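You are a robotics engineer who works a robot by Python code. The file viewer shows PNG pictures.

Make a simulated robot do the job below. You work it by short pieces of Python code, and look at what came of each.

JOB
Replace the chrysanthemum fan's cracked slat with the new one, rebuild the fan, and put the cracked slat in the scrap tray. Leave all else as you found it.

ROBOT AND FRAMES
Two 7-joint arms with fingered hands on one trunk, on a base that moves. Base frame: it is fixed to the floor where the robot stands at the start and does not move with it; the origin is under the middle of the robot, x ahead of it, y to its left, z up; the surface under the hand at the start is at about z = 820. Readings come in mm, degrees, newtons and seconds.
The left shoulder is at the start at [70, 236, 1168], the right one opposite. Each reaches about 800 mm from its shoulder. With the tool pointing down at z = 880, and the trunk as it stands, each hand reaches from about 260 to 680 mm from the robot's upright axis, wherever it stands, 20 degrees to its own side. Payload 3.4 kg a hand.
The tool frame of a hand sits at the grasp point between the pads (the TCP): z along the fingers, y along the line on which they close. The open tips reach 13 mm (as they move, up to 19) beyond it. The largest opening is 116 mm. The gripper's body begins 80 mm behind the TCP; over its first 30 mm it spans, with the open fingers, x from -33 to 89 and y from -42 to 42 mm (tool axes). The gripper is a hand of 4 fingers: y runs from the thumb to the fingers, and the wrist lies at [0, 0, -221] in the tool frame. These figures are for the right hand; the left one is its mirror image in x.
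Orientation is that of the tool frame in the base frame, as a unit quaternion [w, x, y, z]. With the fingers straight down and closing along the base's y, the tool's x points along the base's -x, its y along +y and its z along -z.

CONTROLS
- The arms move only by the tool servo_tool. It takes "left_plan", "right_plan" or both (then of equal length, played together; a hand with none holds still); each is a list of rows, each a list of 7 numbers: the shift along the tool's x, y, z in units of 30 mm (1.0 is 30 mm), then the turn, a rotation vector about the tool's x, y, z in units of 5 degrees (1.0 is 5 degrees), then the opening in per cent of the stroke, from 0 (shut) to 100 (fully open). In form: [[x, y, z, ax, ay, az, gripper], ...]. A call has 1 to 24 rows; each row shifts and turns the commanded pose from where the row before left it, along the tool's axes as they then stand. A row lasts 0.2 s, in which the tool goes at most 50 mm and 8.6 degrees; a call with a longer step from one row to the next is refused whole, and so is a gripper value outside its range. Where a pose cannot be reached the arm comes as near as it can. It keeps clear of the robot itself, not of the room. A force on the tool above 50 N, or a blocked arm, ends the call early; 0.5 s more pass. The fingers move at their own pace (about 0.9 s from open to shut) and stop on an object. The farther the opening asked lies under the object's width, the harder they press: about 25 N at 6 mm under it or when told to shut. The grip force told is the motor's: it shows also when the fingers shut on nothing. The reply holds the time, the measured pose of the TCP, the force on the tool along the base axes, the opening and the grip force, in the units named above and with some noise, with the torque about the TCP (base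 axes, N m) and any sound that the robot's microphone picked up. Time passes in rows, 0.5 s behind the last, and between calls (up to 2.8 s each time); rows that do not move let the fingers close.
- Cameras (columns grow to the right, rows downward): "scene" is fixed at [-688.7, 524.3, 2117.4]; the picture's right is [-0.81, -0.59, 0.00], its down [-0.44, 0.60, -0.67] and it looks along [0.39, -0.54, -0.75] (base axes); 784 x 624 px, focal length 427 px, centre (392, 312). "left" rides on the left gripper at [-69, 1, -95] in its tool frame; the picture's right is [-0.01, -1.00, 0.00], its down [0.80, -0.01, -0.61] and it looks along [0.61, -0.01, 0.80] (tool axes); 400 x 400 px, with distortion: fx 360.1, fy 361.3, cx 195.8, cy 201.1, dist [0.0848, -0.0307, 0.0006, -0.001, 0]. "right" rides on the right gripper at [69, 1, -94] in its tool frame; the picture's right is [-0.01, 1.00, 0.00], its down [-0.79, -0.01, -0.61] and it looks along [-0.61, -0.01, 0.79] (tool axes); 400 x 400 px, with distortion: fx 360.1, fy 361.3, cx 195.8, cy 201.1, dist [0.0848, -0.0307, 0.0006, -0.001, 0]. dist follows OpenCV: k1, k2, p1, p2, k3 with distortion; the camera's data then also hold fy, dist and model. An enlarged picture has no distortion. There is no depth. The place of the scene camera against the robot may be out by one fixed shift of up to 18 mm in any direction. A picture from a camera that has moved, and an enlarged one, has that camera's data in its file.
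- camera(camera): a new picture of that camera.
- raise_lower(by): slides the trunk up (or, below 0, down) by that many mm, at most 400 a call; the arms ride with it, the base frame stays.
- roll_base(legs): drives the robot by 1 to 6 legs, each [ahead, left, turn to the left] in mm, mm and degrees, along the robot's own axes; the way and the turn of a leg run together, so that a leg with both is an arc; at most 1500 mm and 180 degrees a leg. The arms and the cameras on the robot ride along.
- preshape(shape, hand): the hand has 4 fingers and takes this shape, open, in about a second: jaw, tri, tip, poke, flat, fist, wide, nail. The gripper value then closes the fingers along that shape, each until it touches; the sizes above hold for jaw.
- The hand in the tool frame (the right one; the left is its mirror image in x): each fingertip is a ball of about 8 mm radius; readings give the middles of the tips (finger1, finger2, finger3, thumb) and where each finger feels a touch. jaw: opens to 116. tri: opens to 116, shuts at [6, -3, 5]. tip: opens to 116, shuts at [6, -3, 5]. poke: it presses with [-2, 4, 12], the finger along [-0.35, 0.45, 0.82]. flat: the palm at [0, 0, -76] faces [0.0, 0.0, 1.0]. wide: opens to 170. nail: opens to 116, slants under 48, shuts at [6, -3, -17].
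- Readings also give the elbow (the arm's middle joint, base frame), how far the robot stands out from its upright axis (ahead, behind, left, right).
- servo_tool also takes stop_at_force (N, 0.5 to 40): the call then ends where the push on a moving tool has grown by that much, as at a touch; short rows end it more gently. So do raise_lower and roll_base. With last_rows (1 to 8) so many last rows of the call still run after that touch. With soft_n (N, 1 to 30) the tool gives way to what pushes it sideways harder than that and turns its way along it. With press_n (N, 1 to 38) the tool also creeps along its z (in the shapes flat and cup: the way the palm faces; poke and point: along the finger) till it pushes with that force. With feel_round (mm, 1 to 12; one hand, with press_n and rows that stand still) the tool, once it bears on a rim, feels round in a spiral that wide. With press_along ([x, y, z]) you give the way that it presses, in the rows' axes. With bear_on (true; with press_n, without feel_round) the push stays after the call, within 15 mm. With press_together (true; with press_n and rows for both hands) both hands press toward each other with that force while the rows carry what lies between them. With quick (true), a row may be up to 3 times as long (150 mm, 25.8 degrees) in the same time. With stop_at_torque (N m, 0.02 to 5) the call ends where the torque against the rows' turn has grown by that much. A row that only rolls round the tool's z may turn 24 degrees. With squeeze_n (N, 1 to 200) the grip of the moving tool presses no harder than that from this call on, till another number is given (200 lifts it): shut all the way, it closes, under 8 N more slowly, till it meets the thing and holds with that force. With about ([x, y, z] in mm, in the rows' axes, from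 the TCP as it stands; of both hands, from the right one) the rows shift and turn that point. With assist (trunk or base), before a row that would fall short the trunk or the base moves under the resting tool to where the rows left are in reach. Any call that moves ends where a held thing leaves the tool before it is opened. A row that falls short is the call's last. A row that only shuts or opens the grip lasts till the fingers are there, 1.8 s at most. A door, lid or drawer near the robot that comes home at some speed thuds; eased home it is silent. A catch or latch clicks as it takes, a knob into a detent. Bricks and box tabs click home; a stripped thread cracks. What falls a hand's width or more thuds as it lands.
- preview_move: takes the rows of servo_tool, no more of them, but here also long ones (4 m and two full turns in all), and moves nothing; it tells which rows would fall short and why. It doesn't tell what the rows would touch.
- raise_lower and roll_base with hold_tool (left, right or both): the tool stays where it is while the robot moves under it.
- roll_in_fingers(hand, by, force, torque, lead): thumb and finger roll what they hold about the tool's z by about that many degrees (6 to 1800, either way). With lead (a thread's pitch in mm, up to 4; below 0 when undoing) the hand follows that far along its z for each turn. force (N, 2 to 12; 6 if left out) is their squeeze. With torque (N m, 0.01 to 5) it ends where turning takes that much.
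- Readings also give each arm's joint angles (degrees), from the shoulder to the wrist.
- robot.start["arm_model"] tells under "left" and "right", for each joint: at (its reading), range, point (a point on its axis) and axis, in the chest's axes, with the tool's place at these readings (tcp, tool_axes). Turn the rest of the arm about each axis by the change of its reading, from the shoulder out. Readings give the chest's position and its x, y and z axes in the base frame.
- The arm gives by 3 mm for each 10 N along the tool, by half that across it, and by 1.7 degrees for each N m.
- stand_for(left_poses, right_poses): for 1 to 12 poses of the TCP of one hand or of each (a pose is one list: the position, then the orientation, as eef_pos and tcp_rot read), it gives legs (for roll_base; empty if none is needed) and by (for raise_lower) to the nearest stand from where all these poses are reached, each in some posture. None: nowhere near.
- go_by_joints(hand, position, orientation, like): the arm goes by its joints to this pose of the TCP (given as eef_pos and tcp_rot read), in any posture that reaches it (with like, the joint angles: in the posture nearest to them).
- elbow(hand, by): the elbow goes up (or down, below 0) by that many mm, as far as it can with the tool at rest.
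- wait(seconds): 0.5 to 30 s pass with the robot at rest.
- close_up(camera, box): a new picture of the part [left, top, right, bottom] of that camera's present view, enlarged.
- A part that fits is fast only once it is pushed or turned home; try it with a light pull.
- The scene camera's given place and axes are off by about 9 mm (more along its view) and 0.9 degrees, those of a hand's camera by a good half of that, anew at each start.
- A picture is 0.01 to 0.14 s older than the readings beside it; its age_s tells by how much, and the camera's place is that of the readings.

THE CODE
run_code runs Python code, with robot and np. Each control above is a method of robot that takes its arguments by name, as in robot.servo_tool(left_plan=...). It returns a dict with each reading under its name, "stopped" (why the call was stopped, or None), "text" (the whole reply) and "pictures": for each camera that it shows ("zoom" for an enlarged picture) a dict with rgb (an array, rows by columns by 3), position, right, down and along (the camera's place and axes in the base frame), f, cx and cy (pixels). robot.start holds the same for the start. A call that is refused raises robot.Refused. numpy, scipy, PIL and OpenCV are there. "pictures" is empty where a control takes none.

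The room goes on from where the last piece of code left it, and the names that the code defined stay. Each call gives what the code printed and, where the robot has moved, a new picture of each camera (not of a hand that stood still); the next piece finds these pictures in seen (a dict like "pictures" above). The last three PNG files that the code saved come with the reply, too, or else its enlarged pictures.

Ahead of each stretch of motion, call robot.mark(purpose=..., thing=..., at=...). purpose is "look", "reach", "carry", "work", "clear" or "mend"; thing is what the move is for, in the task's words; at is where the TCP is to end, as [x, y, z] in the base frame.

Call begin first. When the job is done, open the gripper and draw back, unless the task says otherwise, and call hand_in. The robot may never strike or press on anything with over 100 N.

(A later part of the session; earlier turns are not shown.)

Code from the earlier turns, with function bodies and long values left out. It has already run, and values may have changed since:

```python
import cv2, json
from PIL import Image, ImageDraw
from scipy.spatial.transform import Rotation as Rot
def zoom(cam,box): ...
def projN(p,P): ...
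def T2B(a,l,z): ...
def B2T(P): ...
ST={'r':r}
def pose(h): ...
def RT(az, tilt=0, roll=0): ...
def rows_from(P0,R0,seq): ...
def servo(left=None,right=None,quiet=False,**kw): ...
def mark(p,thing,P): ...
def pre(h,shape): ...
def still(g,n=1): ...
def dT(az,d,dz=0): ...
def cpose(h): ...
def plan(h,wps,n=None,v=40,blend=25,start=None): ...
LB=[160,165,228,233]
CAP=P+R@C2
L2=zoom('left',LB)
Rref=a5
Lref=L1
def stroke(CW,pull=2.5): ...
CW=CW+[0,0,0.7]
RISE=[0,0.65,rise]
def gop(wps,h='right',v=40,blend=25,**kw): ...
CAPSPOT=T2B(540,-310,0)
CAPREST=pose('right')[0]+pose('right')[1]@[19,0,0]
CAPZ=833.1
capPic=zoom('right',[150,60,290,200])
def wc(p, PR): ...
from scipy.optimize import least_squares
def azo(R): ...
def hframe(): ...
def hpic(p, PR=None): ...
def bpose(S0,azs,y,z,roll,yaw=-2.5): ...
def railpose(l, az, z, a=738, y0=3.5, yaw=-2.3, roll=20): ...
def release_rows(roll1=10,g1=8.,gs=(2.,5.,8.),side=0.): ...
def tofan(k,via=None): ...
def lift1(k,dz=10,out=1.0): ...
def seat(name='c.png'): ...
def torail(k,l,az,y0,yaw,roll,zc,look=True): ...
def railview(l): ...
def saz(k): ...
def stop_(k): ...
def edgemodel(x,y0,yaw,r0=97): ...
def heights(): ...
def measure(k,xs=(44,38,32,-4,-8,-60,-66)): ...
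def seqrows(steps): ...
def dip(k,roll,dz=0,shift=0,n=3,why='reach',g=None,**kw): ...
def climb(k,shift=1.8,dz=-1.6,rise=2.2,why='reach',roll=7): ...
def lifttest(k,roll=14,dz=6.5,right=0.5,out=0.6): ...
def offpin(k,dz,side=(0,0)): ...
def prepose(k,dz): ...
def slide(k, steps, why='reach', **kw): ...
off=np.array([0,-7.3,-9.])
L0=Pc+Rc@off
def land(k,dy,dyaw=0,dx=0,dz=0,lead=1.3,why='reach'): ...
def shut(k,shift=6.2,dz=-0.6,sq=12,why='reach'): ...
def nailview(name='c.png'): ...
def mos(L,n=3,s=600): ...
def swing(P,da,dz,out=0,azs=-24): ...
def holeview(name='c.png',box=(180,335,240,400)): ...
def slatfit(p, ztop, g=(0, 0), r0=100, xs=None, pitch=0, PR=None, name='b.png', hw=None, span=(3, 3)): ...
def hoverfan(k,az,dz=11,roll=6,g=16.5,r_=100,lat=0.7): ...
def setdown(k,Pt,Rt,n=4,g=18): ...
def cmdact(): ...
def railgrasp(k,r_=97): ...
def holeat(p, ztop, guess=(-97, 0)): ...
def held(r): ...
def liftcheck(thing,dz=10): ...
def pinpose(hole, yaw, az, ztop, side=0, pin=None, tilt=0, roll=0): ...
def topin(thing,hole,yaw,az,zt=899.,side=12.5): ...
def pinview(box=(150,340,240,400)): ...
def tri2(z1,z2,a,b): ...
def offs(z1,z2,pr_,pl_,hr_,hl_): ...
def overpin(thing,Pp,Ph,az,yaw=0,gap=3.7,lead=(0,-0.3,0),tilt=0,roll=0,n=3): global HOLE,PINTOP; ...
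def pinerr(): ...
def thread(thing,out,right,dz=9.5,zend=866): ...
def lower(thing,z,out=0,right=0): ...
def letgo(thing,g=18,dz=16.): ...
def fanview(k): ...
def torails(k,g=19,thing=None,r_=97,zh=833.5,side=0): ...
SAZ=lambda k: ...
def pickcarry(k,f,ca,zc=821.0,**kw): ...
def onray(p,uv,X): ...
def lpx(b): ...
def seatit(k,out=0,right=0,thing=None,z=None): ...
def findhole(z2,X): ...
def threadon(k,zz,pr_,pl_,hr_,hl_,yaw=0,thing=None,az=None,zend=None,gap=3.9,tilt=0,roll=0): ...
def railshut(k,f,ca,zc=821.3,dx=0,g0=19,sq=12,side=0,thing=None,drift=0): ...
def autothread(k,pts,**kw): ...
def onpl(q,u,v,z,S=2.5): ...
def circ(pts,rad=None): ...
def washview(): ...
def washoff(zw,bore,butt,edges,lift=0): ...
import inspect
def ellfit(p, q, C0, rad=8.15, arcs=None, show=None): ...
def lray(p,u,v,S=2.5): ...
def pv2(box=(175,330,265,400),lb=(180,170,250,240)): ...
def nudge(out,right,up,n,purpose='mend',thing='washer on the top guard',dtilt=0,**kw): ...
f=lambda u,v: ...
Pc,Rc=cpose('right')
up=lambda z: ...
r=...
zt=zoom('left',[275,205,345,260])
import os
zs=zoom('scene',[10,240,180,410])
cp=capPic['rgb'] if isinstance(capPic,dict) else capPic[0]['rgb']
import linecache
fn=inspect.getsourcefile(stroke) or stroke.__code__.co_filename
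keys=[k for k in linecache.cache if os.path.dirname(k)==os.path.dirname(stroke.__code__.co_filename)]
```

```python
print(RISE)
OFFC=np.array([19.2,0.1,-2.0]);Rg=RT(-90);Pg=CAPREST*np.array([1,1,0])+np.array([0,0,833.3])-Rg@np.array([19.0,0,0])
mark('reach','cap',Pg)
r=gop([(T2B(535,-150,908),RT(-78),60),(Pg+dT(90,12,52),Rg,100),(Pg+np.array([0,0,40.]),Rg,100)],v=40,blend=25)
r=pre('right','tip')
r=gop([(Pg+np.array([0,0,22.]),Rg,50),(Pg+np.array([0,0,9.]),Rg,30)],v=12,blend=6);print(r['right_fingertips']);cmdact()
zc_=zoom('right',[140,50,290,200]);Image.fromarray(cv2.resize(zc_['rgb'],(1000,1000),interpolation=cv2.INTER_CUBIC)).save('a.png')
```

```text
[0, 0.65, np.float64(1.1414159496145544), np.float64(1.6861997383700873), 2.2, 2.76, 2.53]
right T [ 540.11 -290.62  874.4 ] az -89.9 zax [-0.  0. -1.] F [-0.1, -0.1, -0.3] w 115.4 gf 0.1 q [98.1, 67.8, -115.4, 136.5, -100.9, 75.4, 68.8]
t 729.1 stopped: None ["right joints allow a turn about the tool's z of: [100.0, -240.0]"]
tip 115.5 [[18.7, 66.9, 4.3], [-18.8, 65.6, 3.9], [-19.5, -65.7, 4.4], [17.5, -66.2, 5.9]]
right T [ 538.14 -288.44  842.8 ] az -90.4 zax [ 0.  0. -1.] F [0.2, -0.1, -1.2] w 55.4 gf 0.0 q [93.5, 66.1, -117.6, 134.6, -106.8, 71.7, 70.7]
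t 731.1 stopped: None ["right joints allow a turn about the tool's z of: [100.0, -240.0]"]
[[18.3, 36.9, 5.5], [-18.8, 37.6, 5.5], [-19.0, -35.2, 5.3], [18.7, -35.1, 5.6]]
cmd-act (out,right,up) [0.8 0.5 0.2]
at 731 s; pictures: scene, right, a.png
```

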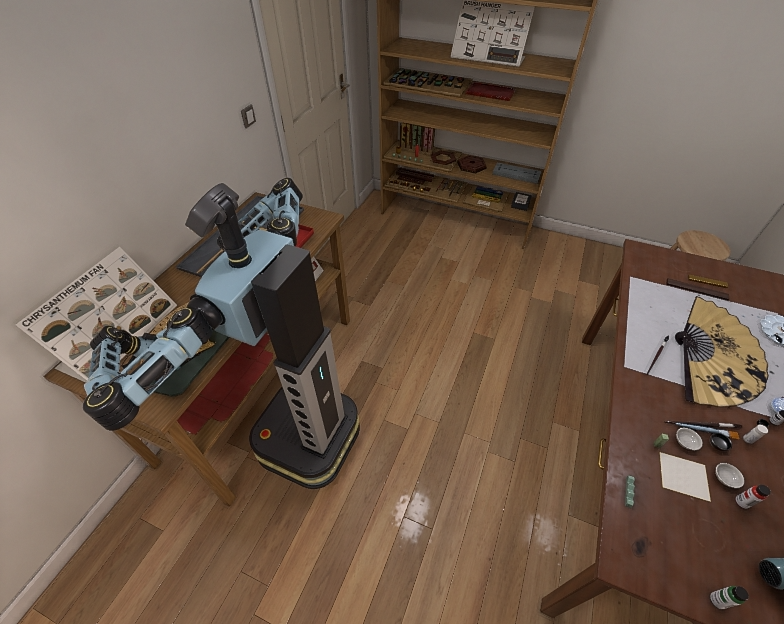

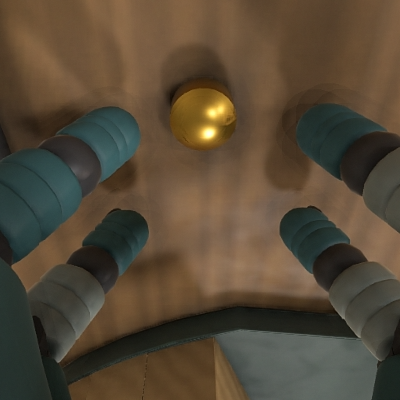

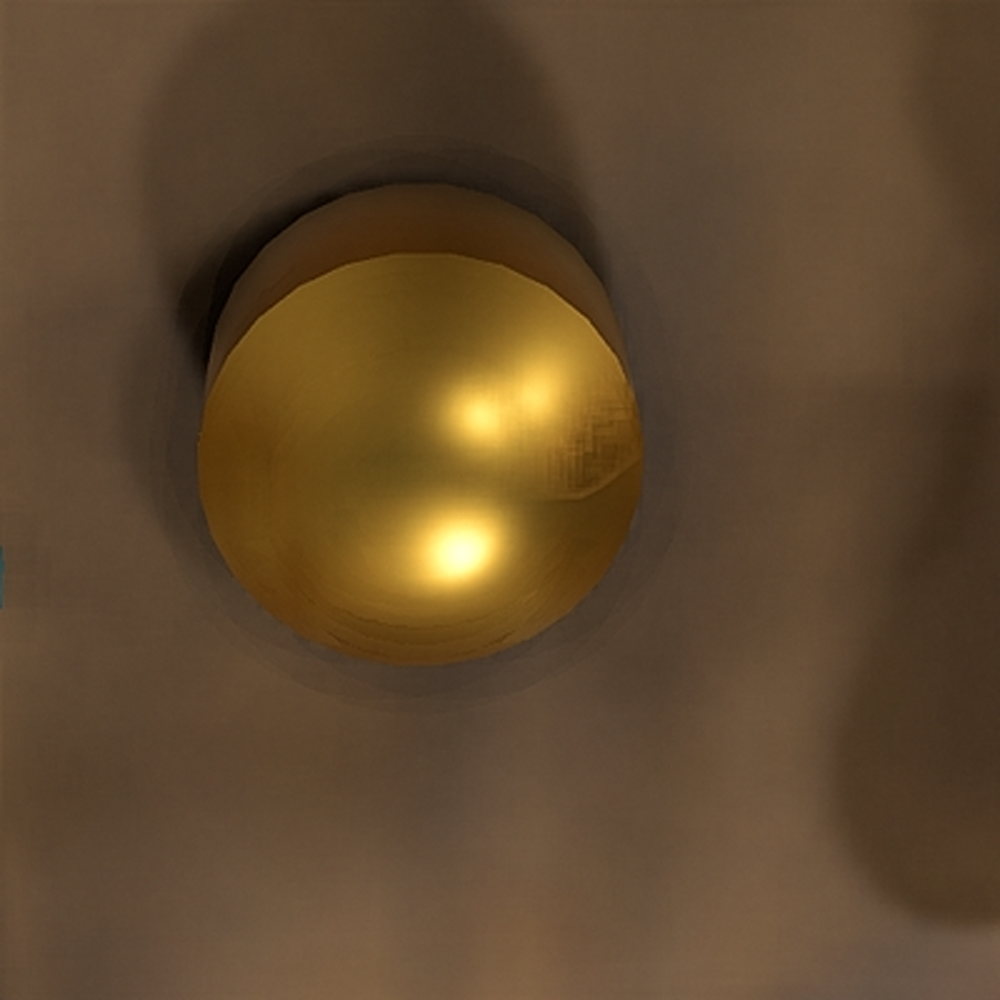

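```python
def rimfit(p,pts,S,z=None):
    q=hpic(p);th=np.radians(np.arange(0,360,.5))
    def f(c):
        c=np.r_[c[:2],c[2] if z is None else z];U=np.stack(projN(q,c+np.stack([10.04*np.cos(th),10.04*np.sin(th),0*th],1)),1)
        l,r_,t=pts;return [U[:,0].min()-(l/S-.5),U[:,0].max()-(r_/S-.5),U[:,1].min()-(t/S-.5)]
    o=least_squares(f,np.array([19.,0,2.]));return (np.r_[o.x[:2],o.x[2] if z is None else z]).round(2),np.round(o.fun,2)
P,R=pose('right');c,e=rimfit(zc_,(199,643,253),2.5);print(c,e,'rim z',P[2]-c[2])
print(rimfit(zc_,(199,643,253),2.5,z=P[2]-835.0))
print('at set-down',rimfit(capPic,(131,535,250),2))
print('on the pin',rimfit(Rref,(99,521,222),1.75))
```

```text
[20.03 -2.8  10.69] [ 0. -0. -0.] rim z 832.1099999999999
(array([21.11, -2.86,  7.8 ]), array([-2.46,  2.46,  0.28]))
at set-down (array([19.07, -1.54,  1.9 ]), array([-0., -0., -0.]))
on the pin (array([19.16, -0.29, -1.01]), array([-0., -0.,  0.]))
at 731 s; pictures: none, as the robot has not moved
```

```python
Pc,Rc=cpose('right');az=azo(Rc);Pt=Pc+dT(az,0.7)+dT(az-90,-2.6,-8.9);Rt=RT(-90.3);mark('reach','cap',Pt)
r=servo(right=rows_from(Pc,Rc,[(Pt+np.array([0,0,5.]),Rt,28),(Pt+np.array([0,0,1.5]),Rt,26),(Pt,Rt,24),(Pt,Rt,24)]));print(r['right_fingertips']);cmdact()
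zc_=zoom('right',[150,60,290,200]);Image.fromarray(cv2.resize(zc_['rgb'],(800,800),interpolation=cv2.INTER_CUBIC)).save('a.png')
```

```text
right T [ 540.88 -290.38  834.3 ] az -89.9 zax [ 0.  0. -1.] F [-0.5, -0.3, 0.0] w 28.6 gf 0.2 q [92.4, 65.5, -118.1, 133.2, -107.7, 70.6, 69.8]
t 732.5 stopped: None ["right joints allow a turn about the tool's z of: [100.0, -240.0]"]
[[18.6, 22.0, 5.5], [-19.0, 22.4, 4.1], [-19.0, -20.6, 5.3], [19.4, -22.8, 3.6]]
cmd-act (out,right,up) [-0.6  0.6 -0.7]
at 733 s; pictures: scene, right, a.png
```

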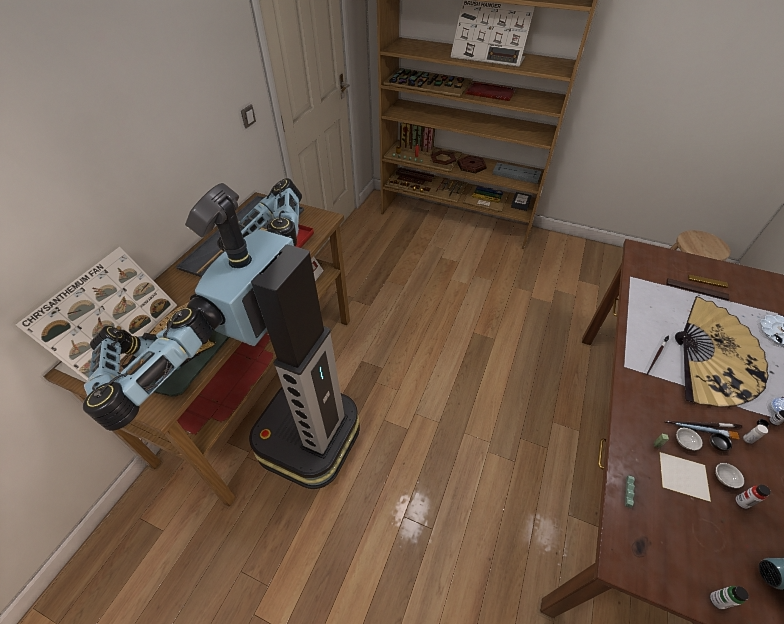

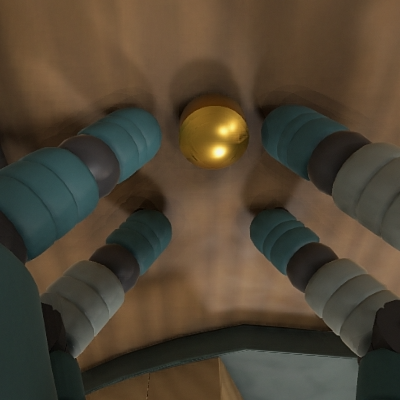

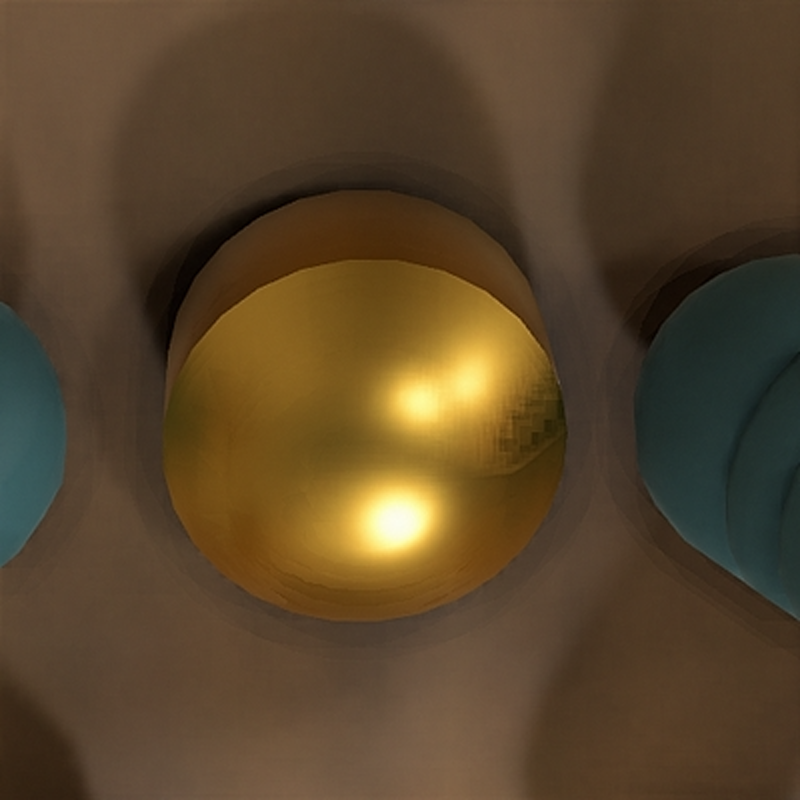

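```python
r=servo(right=still(0,2),squeeze_n=7);print(r['right_fingertips'])
zA=zoom('right',[150,60,290,200])
Pc,Rc=cpose('right');mark('carry','cap',Pc+np.array([0,0,14.]))
r=servo(right=plan('right',[(Pc+np.array([0,0,14.]),Rc,0)],n=3));print(r['right_fingertips'])
zB=zoom('right',[150,60,290,200]);Image.fromarray(np.hstack([cv2.resize(zA['rgb'],(800,800),interpolation=cv2.INTER_CUBIC),cv2.resize(zB['rgb'],(800,800),interpolation=cv2.INTER_CUBIC)])).save('a.png')
```

```text
right T [ 540.9  -290.29  834.7 ] az -89.9 zax [ 0.  0. -1.] F [0.4, -0.6, 0.6] w 12.2 gf 7.3 q [92.5, 65.6, -118.1, 133.3, -107.7, 70.6, 69.8]
t 734.1 stopped: None ['right_touch: [[19.0, 8.5, 4.1], -, -, [18.3, -10.5, 4.4]]', "right joints allow a turn about the tool's z of: [100.0, -240.0]"]
[[19.3, 16.3, 4.1], [-19.6, 8.3, 5.1], [-19.1, -5.8, 4.7], [19.0, -18.2, 3.5]]
right T [ 540.64 -290.53  846.  ] az -89.9 zax [ 0.  0. -1.] F [0.0, 0.6, -0.2] w 11.7 gf 7.1 q [93.8, 66.4, -116.8, 134.5, -105.9, 72.3, 69.6]
t 735.3 stopped: None ['right_touch: [[19.8, 9.6, 4.3], -, -, [17.2, -9.7, 4.3]]', "right joints allow a turn about the tool's z of: [100.0, -240.0]"]
[[18.9, 14.3, 4.8], [-19.0, 8.2, 3.6], [-18.7, -4.1, 3.5], [18.2, -16.2, 4.5]]
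at 735 s; pictures: scene, right, a.png
```

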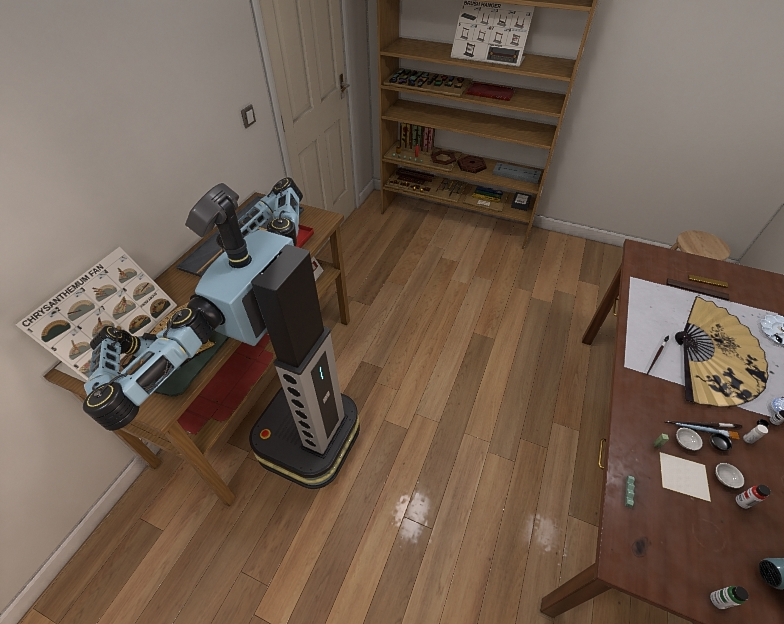

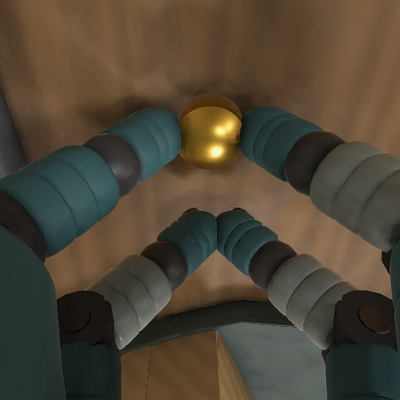

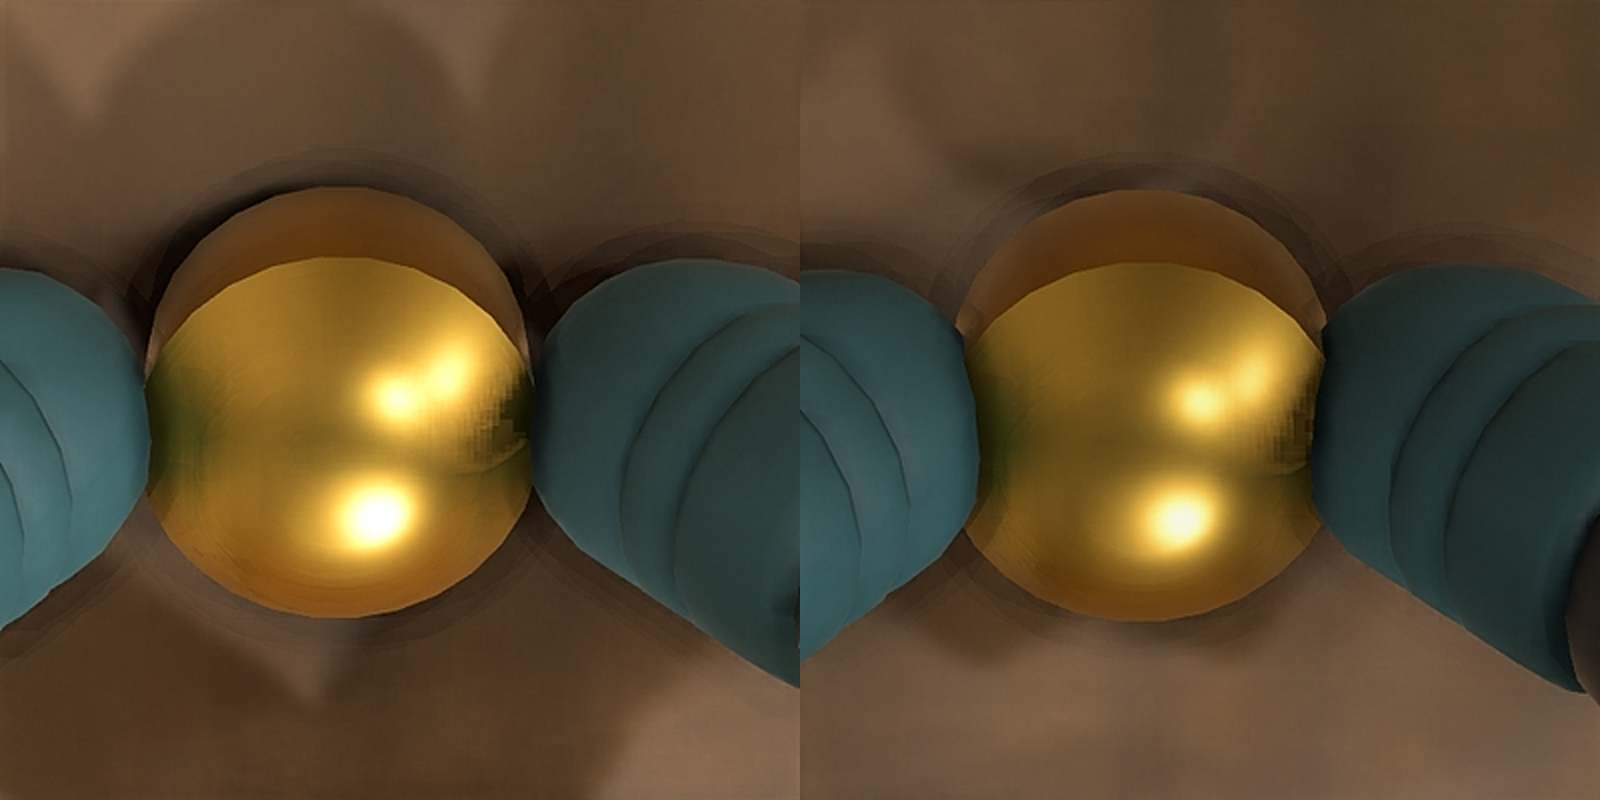

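```python
PINB=T2B(462.9,29.6,891.8)
Pc,Rc=cpose('right');Rh=RT(74);Ph=PINB+np.array([0,0,17.])-Rh@np.array([33.,0,0]);mark('carry','cap',PINB+np.array([0,0,6.5])-Rh@np.array([19.,0,0]))
wps=[(T2B(545,-280,900),RT(-75),0),(T2B(545,-190,925),RT(-25),0),(T2B(490,-70,925),RT(35),0),(Ph+dT(74,-14,10),RT(68),0),(Ph,Rh,0)]
rows=plan('right',wps,v=46,blend=25);print(len(rows),np.abs(np.array(rows)[:,5]).max()*5)
t=robot.preview_move(right_plan=rows[:24])['text'];print(t[:300])
```

```text
25 7.902439131672077
every row is in reach
right fingertips at the last pose, as now bent (base frame): [[461.0, 112.0, 906.0], [450.0, 74.0, 906.0], [438.0, 75.0, 906.0], [430.0, 114.0, 906.0]]
at 735 s; pictures: scene
```

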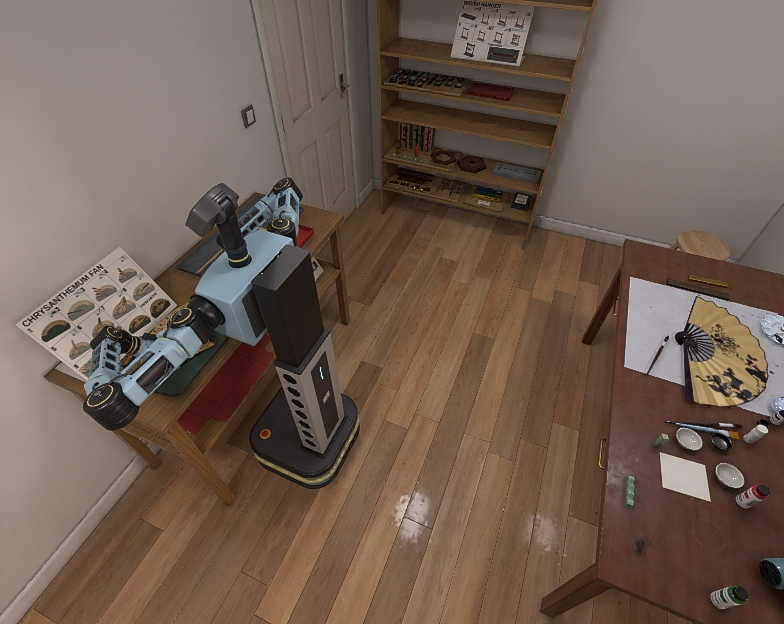

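```python
rows=plan('right',wps,n=24,blend=25);print(np.abs(np.array(rows)[:,5]).max()*5)
r=servo(right=rows);print(r['right_fingertips']);cmdact()
zz=pv2(box=(140,20,290,170),lb=(150,165,250,265))
```

```text
8.223774135743046
right T [454.12  -0.07 905.7 ] az 74.2 zax [-0.   -0.01 -1.  ] F [-0.3, 0.7, -0.4] w 11.7 gf 7.1 q [96.0, -0.8, -101.2, 115.8, -89.1, 77.7, -48.7]
t 740.6 stopped: None ['right_touch: [[18.5, 8.7, 3.6], -, -, [17.7, -10.1, 4.4]]', "right joints allow a turn about the tool's z of: [220.0, -120.0]"]
[[18.9, 14.3, 4.8], [-19.0, 8.2, 3.6], [-18.7, -4.1, 3.5], [18.2, -16.2, 4.5]]
cmd-act (out,right,up) [-1.   1.1  0.9]
at 741 s; pictures: scene, right, c.png
```

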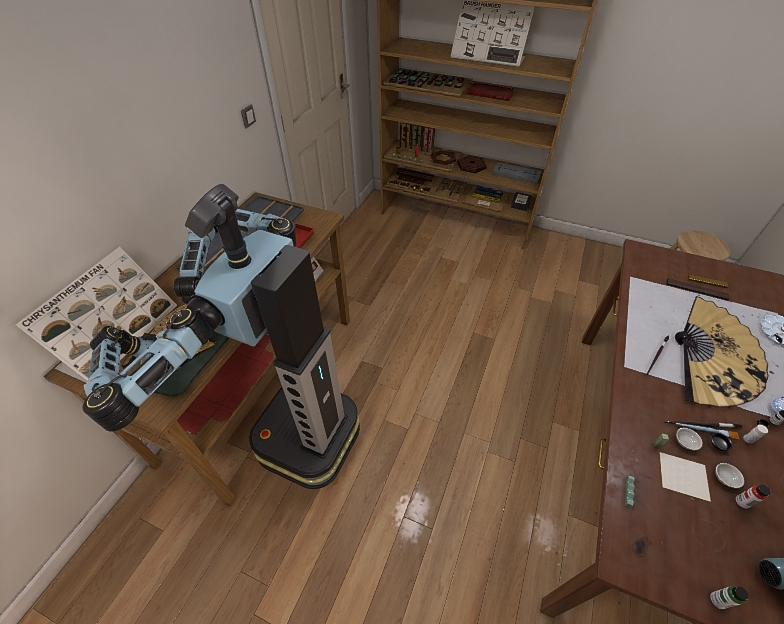

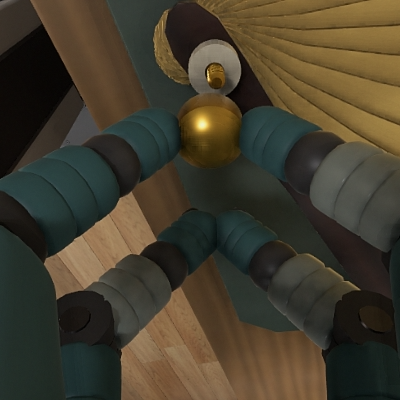

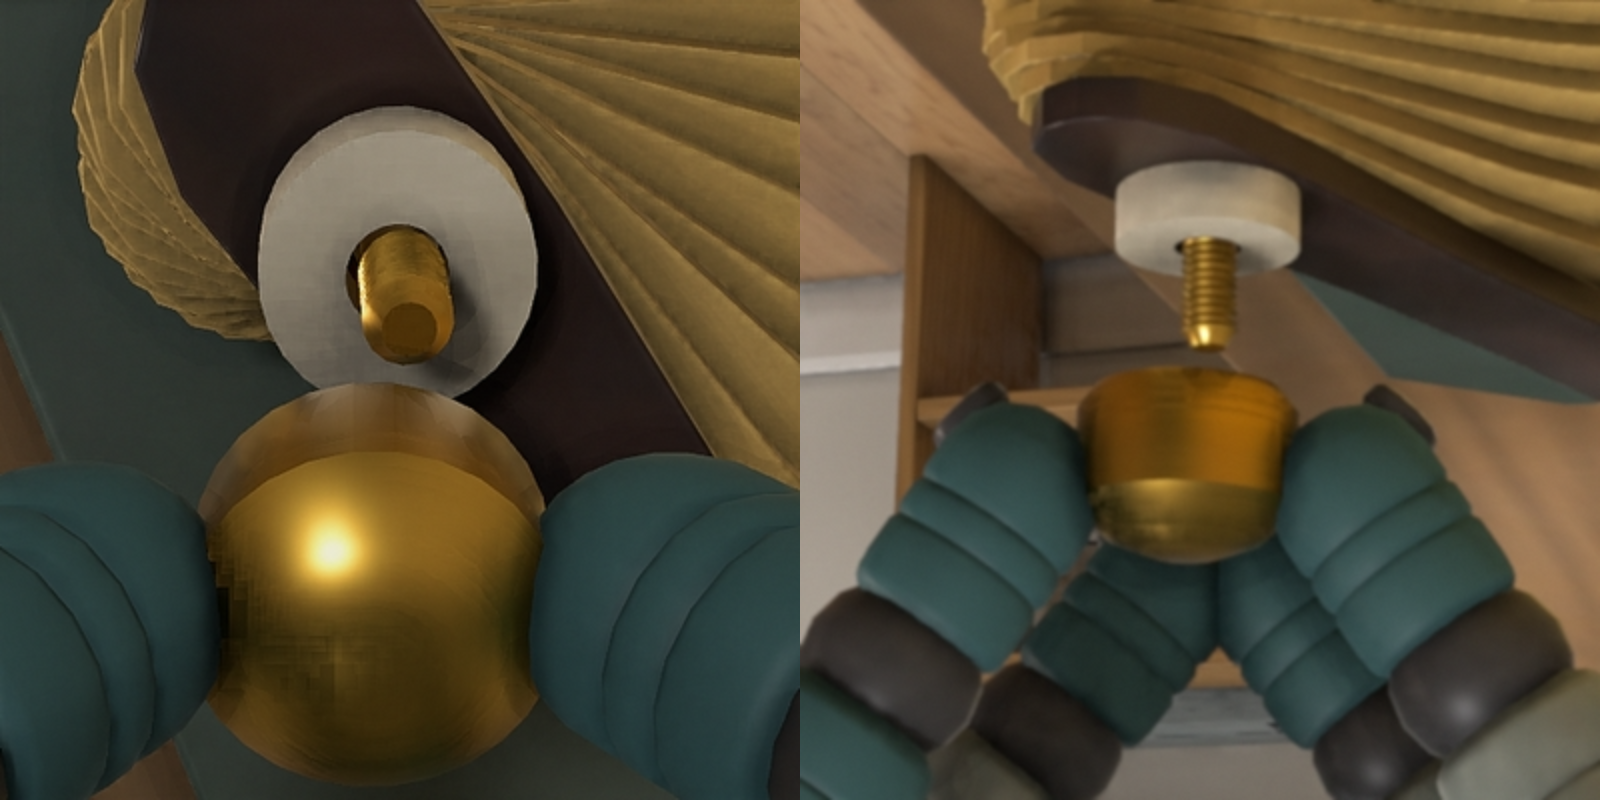

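```python
P,R=pose('right');H=RT(azo(R));L_=lambda X:(H.T@(X-P)).round(2)
Pp,r1=tri2(*zz,(410,326),(1207,346));Pb,r2=tri2(*zz,(376,383),(1190,367));Pr,r3=tri2(*zz,(377,452),(1187,479))
print('pin',B2T(Pp),L_(Pp),r1);print('bottom edge',B2T(Pb),L_(Pb),r2);print('rim edge',B2T(Pr),L_(Pr),r3)
Pw,r4=tri2(*zz,(398,268),(1208,246));print('washer top',B2T(Pw),r4)
def circfit(pics_pts,C0,rad):
    th=np.radians(np.arange(0,360,1.))
    def f(x):
        M=Rot.from_euler('xy',x[3:5],degrees=True).as_matrix();out=[]
        for p,pts,dz in pics_pts:
            X=P+(x[:3]+np.stack([rad*np.cos(th),rad*np.sin(th),0*th-dz*x[5]],1)@M.T)@H.T;U=np.stack(projN(p,X),1)
            for u in pts:
                A,B=U,np.roll(U,-1,0);t=np.clip(((u-A)*(B-A)).sum(1)/((B-A)**2).sum(1),0,1);out.append(np.linalg.norm(A+t[:,None]*(B-A)-u,axis=1).min())
        return out
    o=least_squares(f,np.r_[C0,0.5,0.5,10.5],diff_step=1e-3);return o.x.round(2),np.round(o.fun,1)
qr=wc(zz[0],(P,R));ql=zz[1];Rr=lambda l:[np.array([u/2-.5,v/2-.5]) for u,v in l];Ll=lambda l:[np.array([(u-800)/2-.5,v/2-.5]) for u,v in l]
print(circfit([(qr,Rr([(376,383),(280,411),(228,461),(470,409),(520,456)]),0),(qr,Rr([(377,452),(280,480),(240,512),(470,478),(520,520)]),1),
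 (ql,Ll([(1190,367),(1110,377),(1270,380)]),0),(ql,Ll([(1187,479),(1110,487),(1270,489)]),1)],L_(Pb)-[10,0,0],10.04))
```

```text
pin [463.22  29.71 893.18] [31.13  0.62 12.52] [0.54, 0.54]
bottom edge [460.88  27.52 894.19] [28.39 -1.03 11.51] [0.38, 0.38]
rim edge [460.75  28.06 904.15] [28.87 -1.3   1.55] [0.29, 0.29]
washer top [463.14  29.74 884.23] [0.42, 0.42]
(array([18.23, -0.61, 11.19, -2.29, -1.97,  9.91]), array([0.8, 0.1, 0.5, 0.3, 0.6, 1.9, 0.2, 1.5, 0.1, 1.4, 0.2, 0.6, 1.1,
       0. , 0.3, 0.4]))
at 741 s; pictures: none, as the robot has not moved
```

```python
Pc,Rc=cpose('right');az=azo(Rc);d=dT(az,13.1)+dT(az-90,1.3)
rows=rows_from(Pc,Rc,[(Pc+d*f+np.array([0,0,z]),Rc,0) for f,z in((.15,1.2),(.5,1.6),(.85,1.2),(1,.6))])
r=servo(right=rows);cmdact();zA=zz
zz=pv2(box=(140,20,290,170),lb=(150,165,250,265))
```

```text
right T [459.49  10.21 906.5 ] az 74.2 zax [-0.   -0.01 -1.  ] F [1.2, 0.0, 0.0] w 11.7 gf 6.9 q [95.8, -2.7, -100.7, 112.6, -88.5, 78.1, -49.9]
t 741.7 stopped: None ['right_touch: [[19.2, 9.2, 2.9], -, -, [17.2, -10.4, 4.0]]', "right joints allow a turn about the tool's z of: [220.0, -120.0]"]
cmd-act (out,right,up) [ 0.8 -0.   0.6]
at 742 s; pictures: scene, right, c.png
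```

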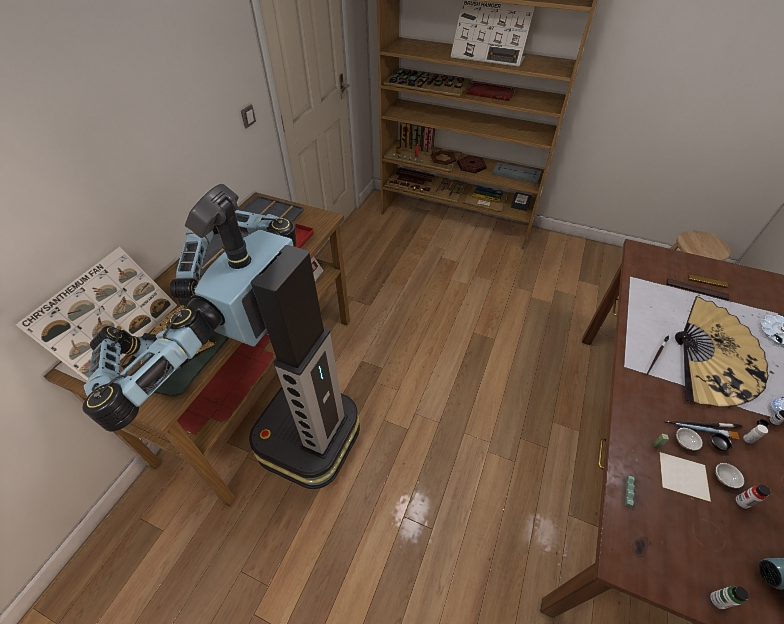

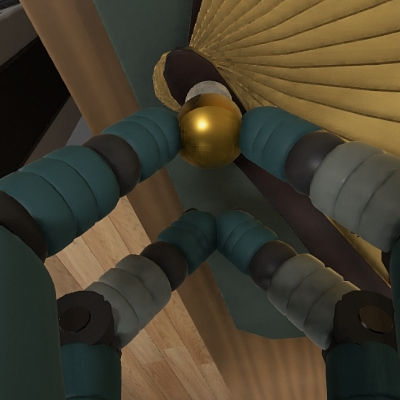

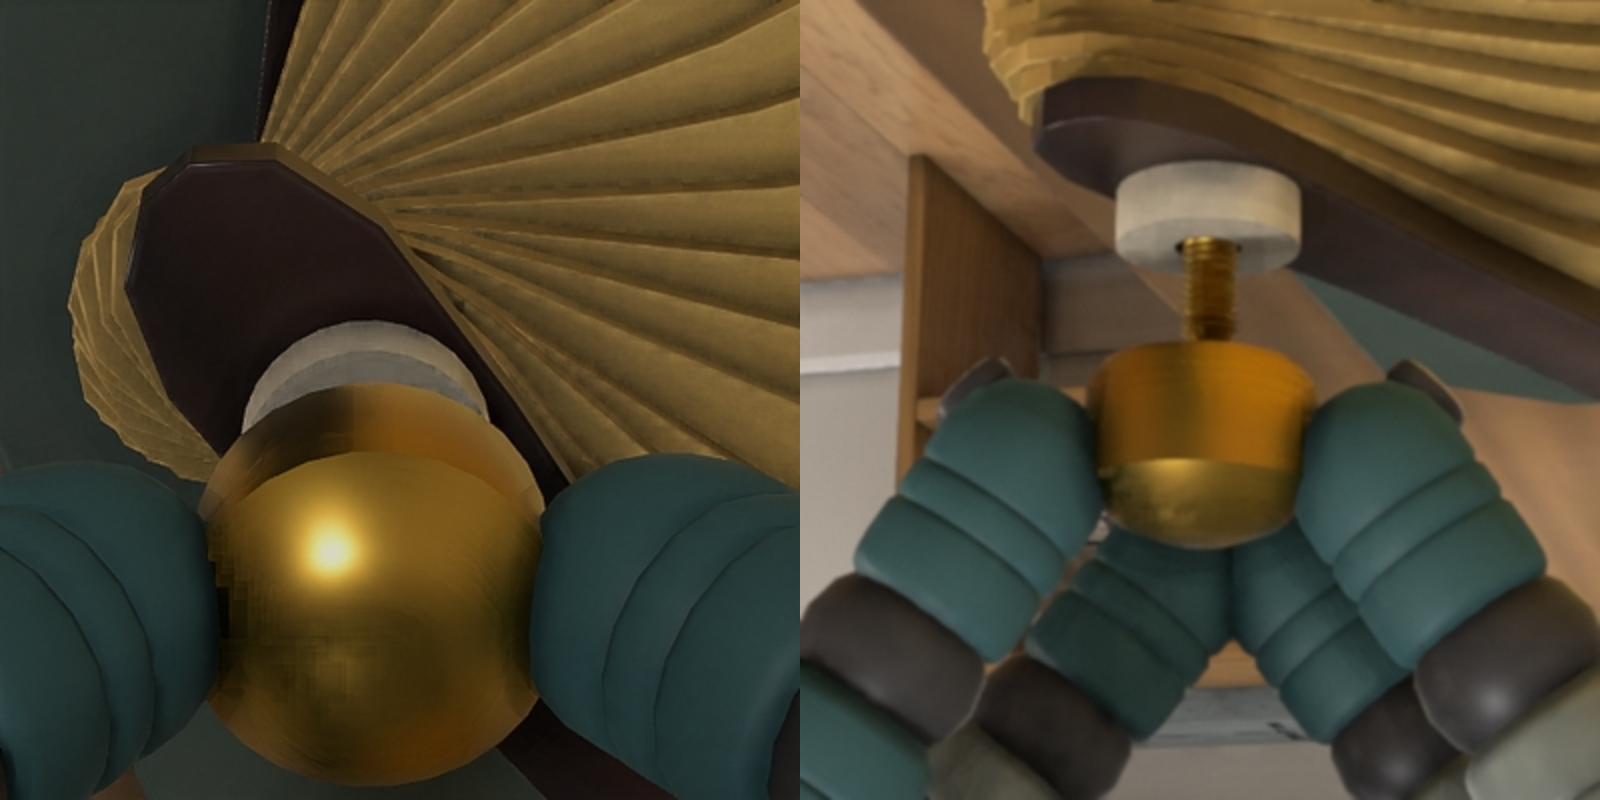

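```python
PA,RA=P,R;P,R=pose('right');H=RT(azo(R))
qa=hpic(zA[0],(PA,RA));qb=hpic(zz[0])
ea=onpl(qa,398,131,PA[2]-884.23,S=2);eb=onpl(qb,366,351,P[2]-884.23,S=2);ca_=onpl(qa,137,70,PA[2]-879.2,S=2);cb_=onpl(qb,128,288,P[2]-879.2,S=2)
print('washer edge moved',(eb-ea).round(2),'guard corner moved',(cb_-ca_).round(2));print('pin now',np.array([31.13,0.62])+(eb-ea),np.array([31.13,0.62])+(cb_-ca_),'by readings',(H.T@(Pp-P)).round(2))
print(ST['r'].keys());print(ST['r']['text'][:1500])
```

```text
washer edge moved [-12.63  -1.58] guard corner moved [-12.54  -1.38]
pin now [18.5  -0.96] [18.59 -0.76] by readings [19.78 -1.74 13.32]
dict_keys(['stopped', 'text', 't', 'left_eef_pos', 'left_tcp_rot', 'left_wrist_force', 'left_wrist_torque', 'left_grip_width', 'left_grasp_force', 'left_shape', 'left_fingertips', 'left_joint angles', 'left_elbow', 'right_eef_pos', 'right_tcp_rot', 'right_wrist_force', 'right_wrist_torque', 'right_grip_width', 'right_grasp_force', 'right_shape', 'right_fingertips', 'right_touch', 'right_joint angles', 'right_elbow', "right joints allow a turn about the tool's z of", 'trunk travel left (down, up)', 'robot x, y, heading', 'stands out', 'chest position', 'chest axes', 'pictures'])
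t: 741.7
left_eef_pos: [453.6, 251.0, 924.5]
left_tcp_rot: [-0.219, -0.643, 0.707, -0.196]
left_wrist_force: [0.7, 0.9, 0.4]
left_wrist_torque: [0.02, 0.03, -0.02]
left_grip_width: 115.6
left_grasp_force: 0.1
left_shape: jaw
left_fingertips: [[-18.8, 65.9, 5.3], [18.7, 66.1, 4.1], [19.1, -66.1, 5.1], [-17.7, -65.3, 4.3]]
left_joint angles: [77.2, 95.1, -91.1, 134.8, -65.2, 68.5, 13.4]
left_elbow: [189.7, 490.2, 1169.2]
right_eef_pos: [446.2, 110.2, 906.5]
right_tcp_rot: [0.004, 0.727, 0.687, -0.005]
right_wrist_force: [1.2, 0.0, 0.0]
right_wrist_torque: [0.03, 0.02, 0.02]
right_grip_width: 11.7
right_grasp_force: 6.9
right_shape: tip
right_fingertips: [[18.9, 14.3, 4.8], [-19.0, 8.2, 3.6], [-18.7, -4.1, 3.5], [18.2, -16.2, 4.5]]
right_touch: [[19.2, 9.2, 2.9], -, -, [17.2, -10.4, 4.0]]
right_joint angles: [95.8, -2.7, -100.7, 112.6, -88.5, 78.1, -49.9]
right_elbow: [600.3, -143.7, 1193.1]
right joints allow a turn about the tool's z of: [220.0, -120.0]
trunk travel left (down, up): [-675.0, 265.0]
robot x, y, heading: [222.6, -23.7, 12.2]
stands out: [408.0, 263.0, 578.0, 289.0]
chest position: [226.3, -21.3, 1170.6]
chest axes: [[0.9777, 0.21, -0.0018], [-0.21, 0.9777, -0.0018], [0.0014, 0.0021, 1.0]]
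at 742 s; pictures: none, as the robot has not moved
```

```python
Pc,Rc=cpose('right');az=azo(Rc);d=dT(az,0.1)+dT(az-90,0.35);mark('carry','cap',Pc+d+np.array([0,0,-9.]))
rows=rows_from(Pc,Rc,[(Pc+d+np.array([0,0,-z]),Rc,0) for z in(1.2,2.6,4,5.5,7,8.2,9.2)])
r=servo(right=rows,stop_at_force=2.5);print(r['right_fingertips']);cmdact()
zz=pv2(box=(140,20,290,170),lb=(150,165,250,265))
```

```text
right T [458.27  10.69 900.3 ] az 74.2 zax [-0.   -0.01 -1.  ] F [-1.2, -0.6, 0.1] w 11.8 gf 7.2 q [95.2, -2.8, -101.7, 112.4, -89.4, 77.4, -50.0]
t 743.7 stopped: stopped in row 7 (right hand): the force on the tool changed by as much as was asked; the commanded pose now lies on the row's line, as far along as the tool got ['right_touch: [[18.6, 8.4, 4.2], -, -, [17.9, -9.8, 4.2]]', "right joints allow a turn about the tool's z of: [220.0, -120.0]", "stopped in row 7 (right hand): the force on the tool changed by as much as was asked; the commanded pose now lies on the row's line, as far along as the tool got"]
[[18.8, 13.8, 4.7], [-19.0, 8.2, 3.6], [-18.7, -4.1, 3.5], [18.6, -17.0, 4.4]]
cmd-act (out,right,up) [ 0.3  1.9 -0.3]
at 744 s; pictures: scene, right, c.png
```

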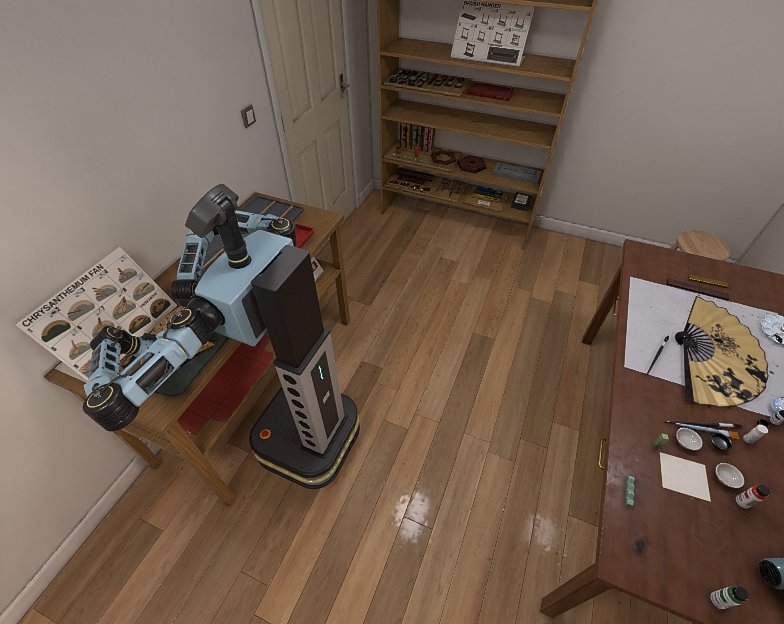

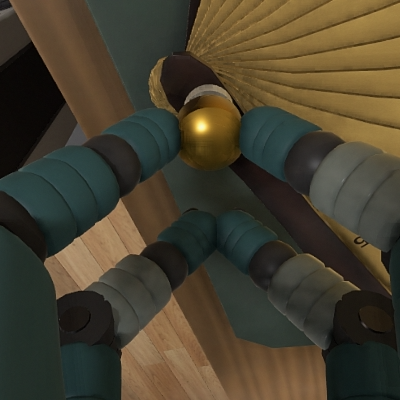

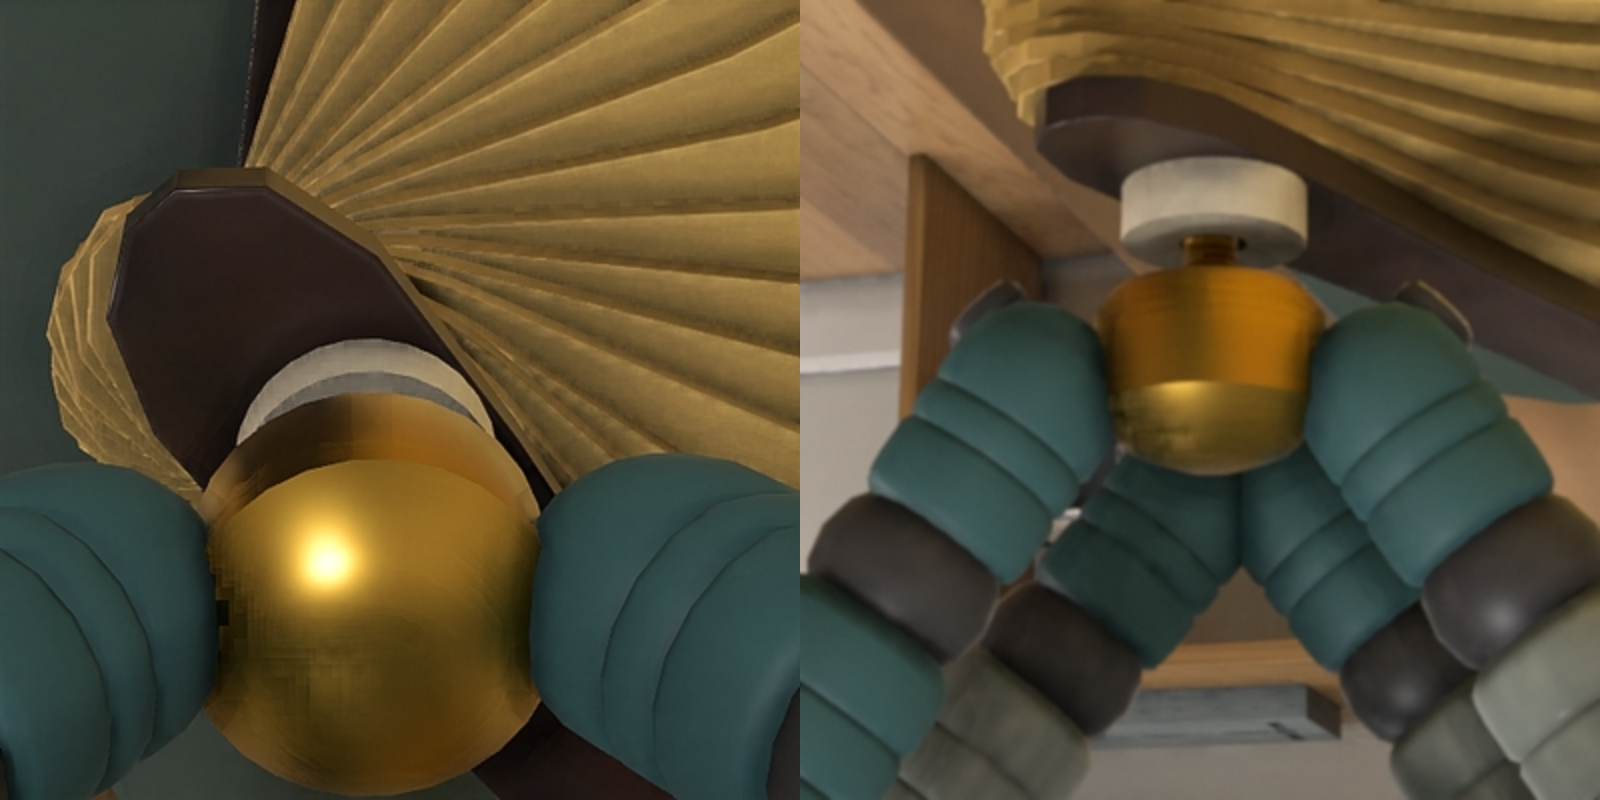

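```python
print(LB);fs=sorted(os.listdir('pics'));print(len(fs),fs[:60])
Lnow=zoom('left',LB)
Image.fromarray(np.hstack([cv2.resize(x['rgb'][::-1,::-1],(640,640),interpolation=cv2.INTER_CUBIC) for x in (L0,L2,Lnow)])).save('a.png')
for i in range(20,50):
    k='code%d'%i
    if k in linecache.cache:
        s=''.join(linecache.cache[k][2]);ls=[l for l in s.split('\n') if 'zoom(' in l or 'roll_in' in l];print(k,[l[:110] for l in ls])
```

```text
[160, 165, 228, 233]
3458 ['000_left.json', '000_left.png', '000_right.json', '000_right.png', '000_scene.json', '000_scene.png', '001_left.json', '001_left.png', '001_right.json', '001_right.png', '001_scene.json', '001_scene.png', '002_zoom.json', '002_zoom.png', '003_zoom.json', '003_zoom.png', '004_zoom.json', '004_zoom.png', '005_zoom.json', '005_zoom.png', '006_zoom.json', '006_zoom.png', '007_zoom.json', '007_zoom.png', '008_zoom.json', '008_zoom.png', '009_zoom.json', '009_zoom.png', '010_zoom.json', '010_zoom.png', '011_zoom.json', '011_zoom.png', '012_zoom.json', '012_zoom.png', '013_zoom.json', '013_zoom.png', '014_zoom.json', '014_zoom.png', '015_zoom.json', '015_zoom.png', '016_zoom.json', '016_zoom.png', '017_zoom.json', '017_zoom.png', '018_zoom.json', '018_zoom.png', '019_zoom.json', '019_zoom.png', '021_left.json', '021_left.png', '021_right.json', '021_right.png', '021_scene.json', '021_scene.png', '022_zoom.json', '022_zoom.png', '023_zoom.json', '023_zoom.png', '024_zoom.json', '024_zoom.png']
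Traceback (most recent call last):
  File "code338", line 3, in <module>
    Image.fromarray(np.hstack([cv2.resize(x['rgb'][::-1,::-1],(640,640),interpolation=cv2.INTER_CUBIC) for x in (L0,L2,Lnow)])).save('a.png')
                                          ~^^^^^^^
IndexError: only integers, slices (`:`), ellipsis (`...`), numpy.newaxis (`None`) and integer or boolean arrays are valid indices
at 744 s; pictures: 2053_zoom.png
```

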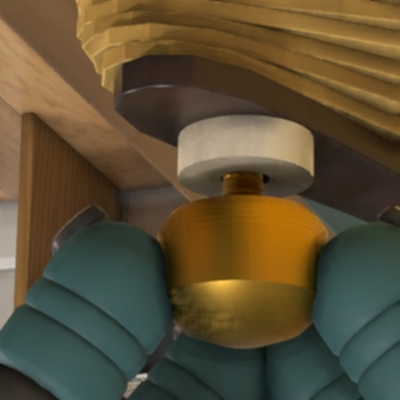

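```python
import json
zs_=sorted([f for f in os.listdir('pics') if f.endswith('_zoom.json')],key=lambda f:int(f.split('_')[0]))
print(json.load(open('pics/'+zs_[60])))
sel=[]
for f in zs_[:170]:
    j=json.load(open('pics/'+f));pos=np.array(j.get('position',[0,0,0]))
    if np.linalg.norm(pos-np.array(Lnow['position']))<60: sel.append(f.replace('.json','.png'))
print(sel)
ims=[cv2.resize(np.array(Image.open('pics/'+f).convert('RGB'))[::-1,::-1],(300,300)) for f in sel[:24]]
for im,f in zip(ims,sel): cv2.putText(im,f[:4],(5,20),0,0.7,(255,255,255),2)
while len(ims)%6: ims.append(np.zeros((300,300,3),'u1'))
Image.fromarray(np.vstack([np.hstack(ims[i:i+6]) for i in range(0,len(ims),6)])).save('a.png')
```

```text
{'position': [554.1, 262.3, 896.2], 'right': [0.7985, -0.5841, 0.1458], 'down': [-0.2817, -0.1484, 0.948], 'along': [-0.5321, -0.798, -0.2831], 'f': 1443.7, 'cx': 203.0, 'cy': -171.5, 'age_s': 0.031}
['186_zoom.png', '195_zoom.png', '199_zoom.png', '207_zoom.png', '211_zoom.png', '216_zoom.png', '221_zoom.png', '223_zoom.png', '229_zoom.png', '233_zoom.png', '238_zoom.png', '240_zoom.png', '244_zoom.png', '247_zoom.png', '251_zoom.png', '255_zoom.png', '259_zoom.png', '262_zoom.png', '267_zoom.png', '270_zoom.png', '274_zoom.png', '276_zoom.png', '281_zoom.png', '300_zoom.png', '302_zoom.png', '303_zoom.png', '312_zoom.png', '318_zoom.png', '324_zoom.png', '332_zoom.png', '337_zoom.png', '351_zoom.png', '366_zoom.png', '370_zoom.png', '373_zoom.png', '374_zoom.png', '378_zoom.png', '379_zoom.png', '384_zoom.png', '385_zoom.png', '390_zoom.png', '391_zoom.png', '392_zoom.png', '395_zoom.png', '402_zoom.png', '412_zoom.png', '413_zoom.png', '423_zoom.png', '424_zoom.png']
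at 744 s; pictures: a.png
```

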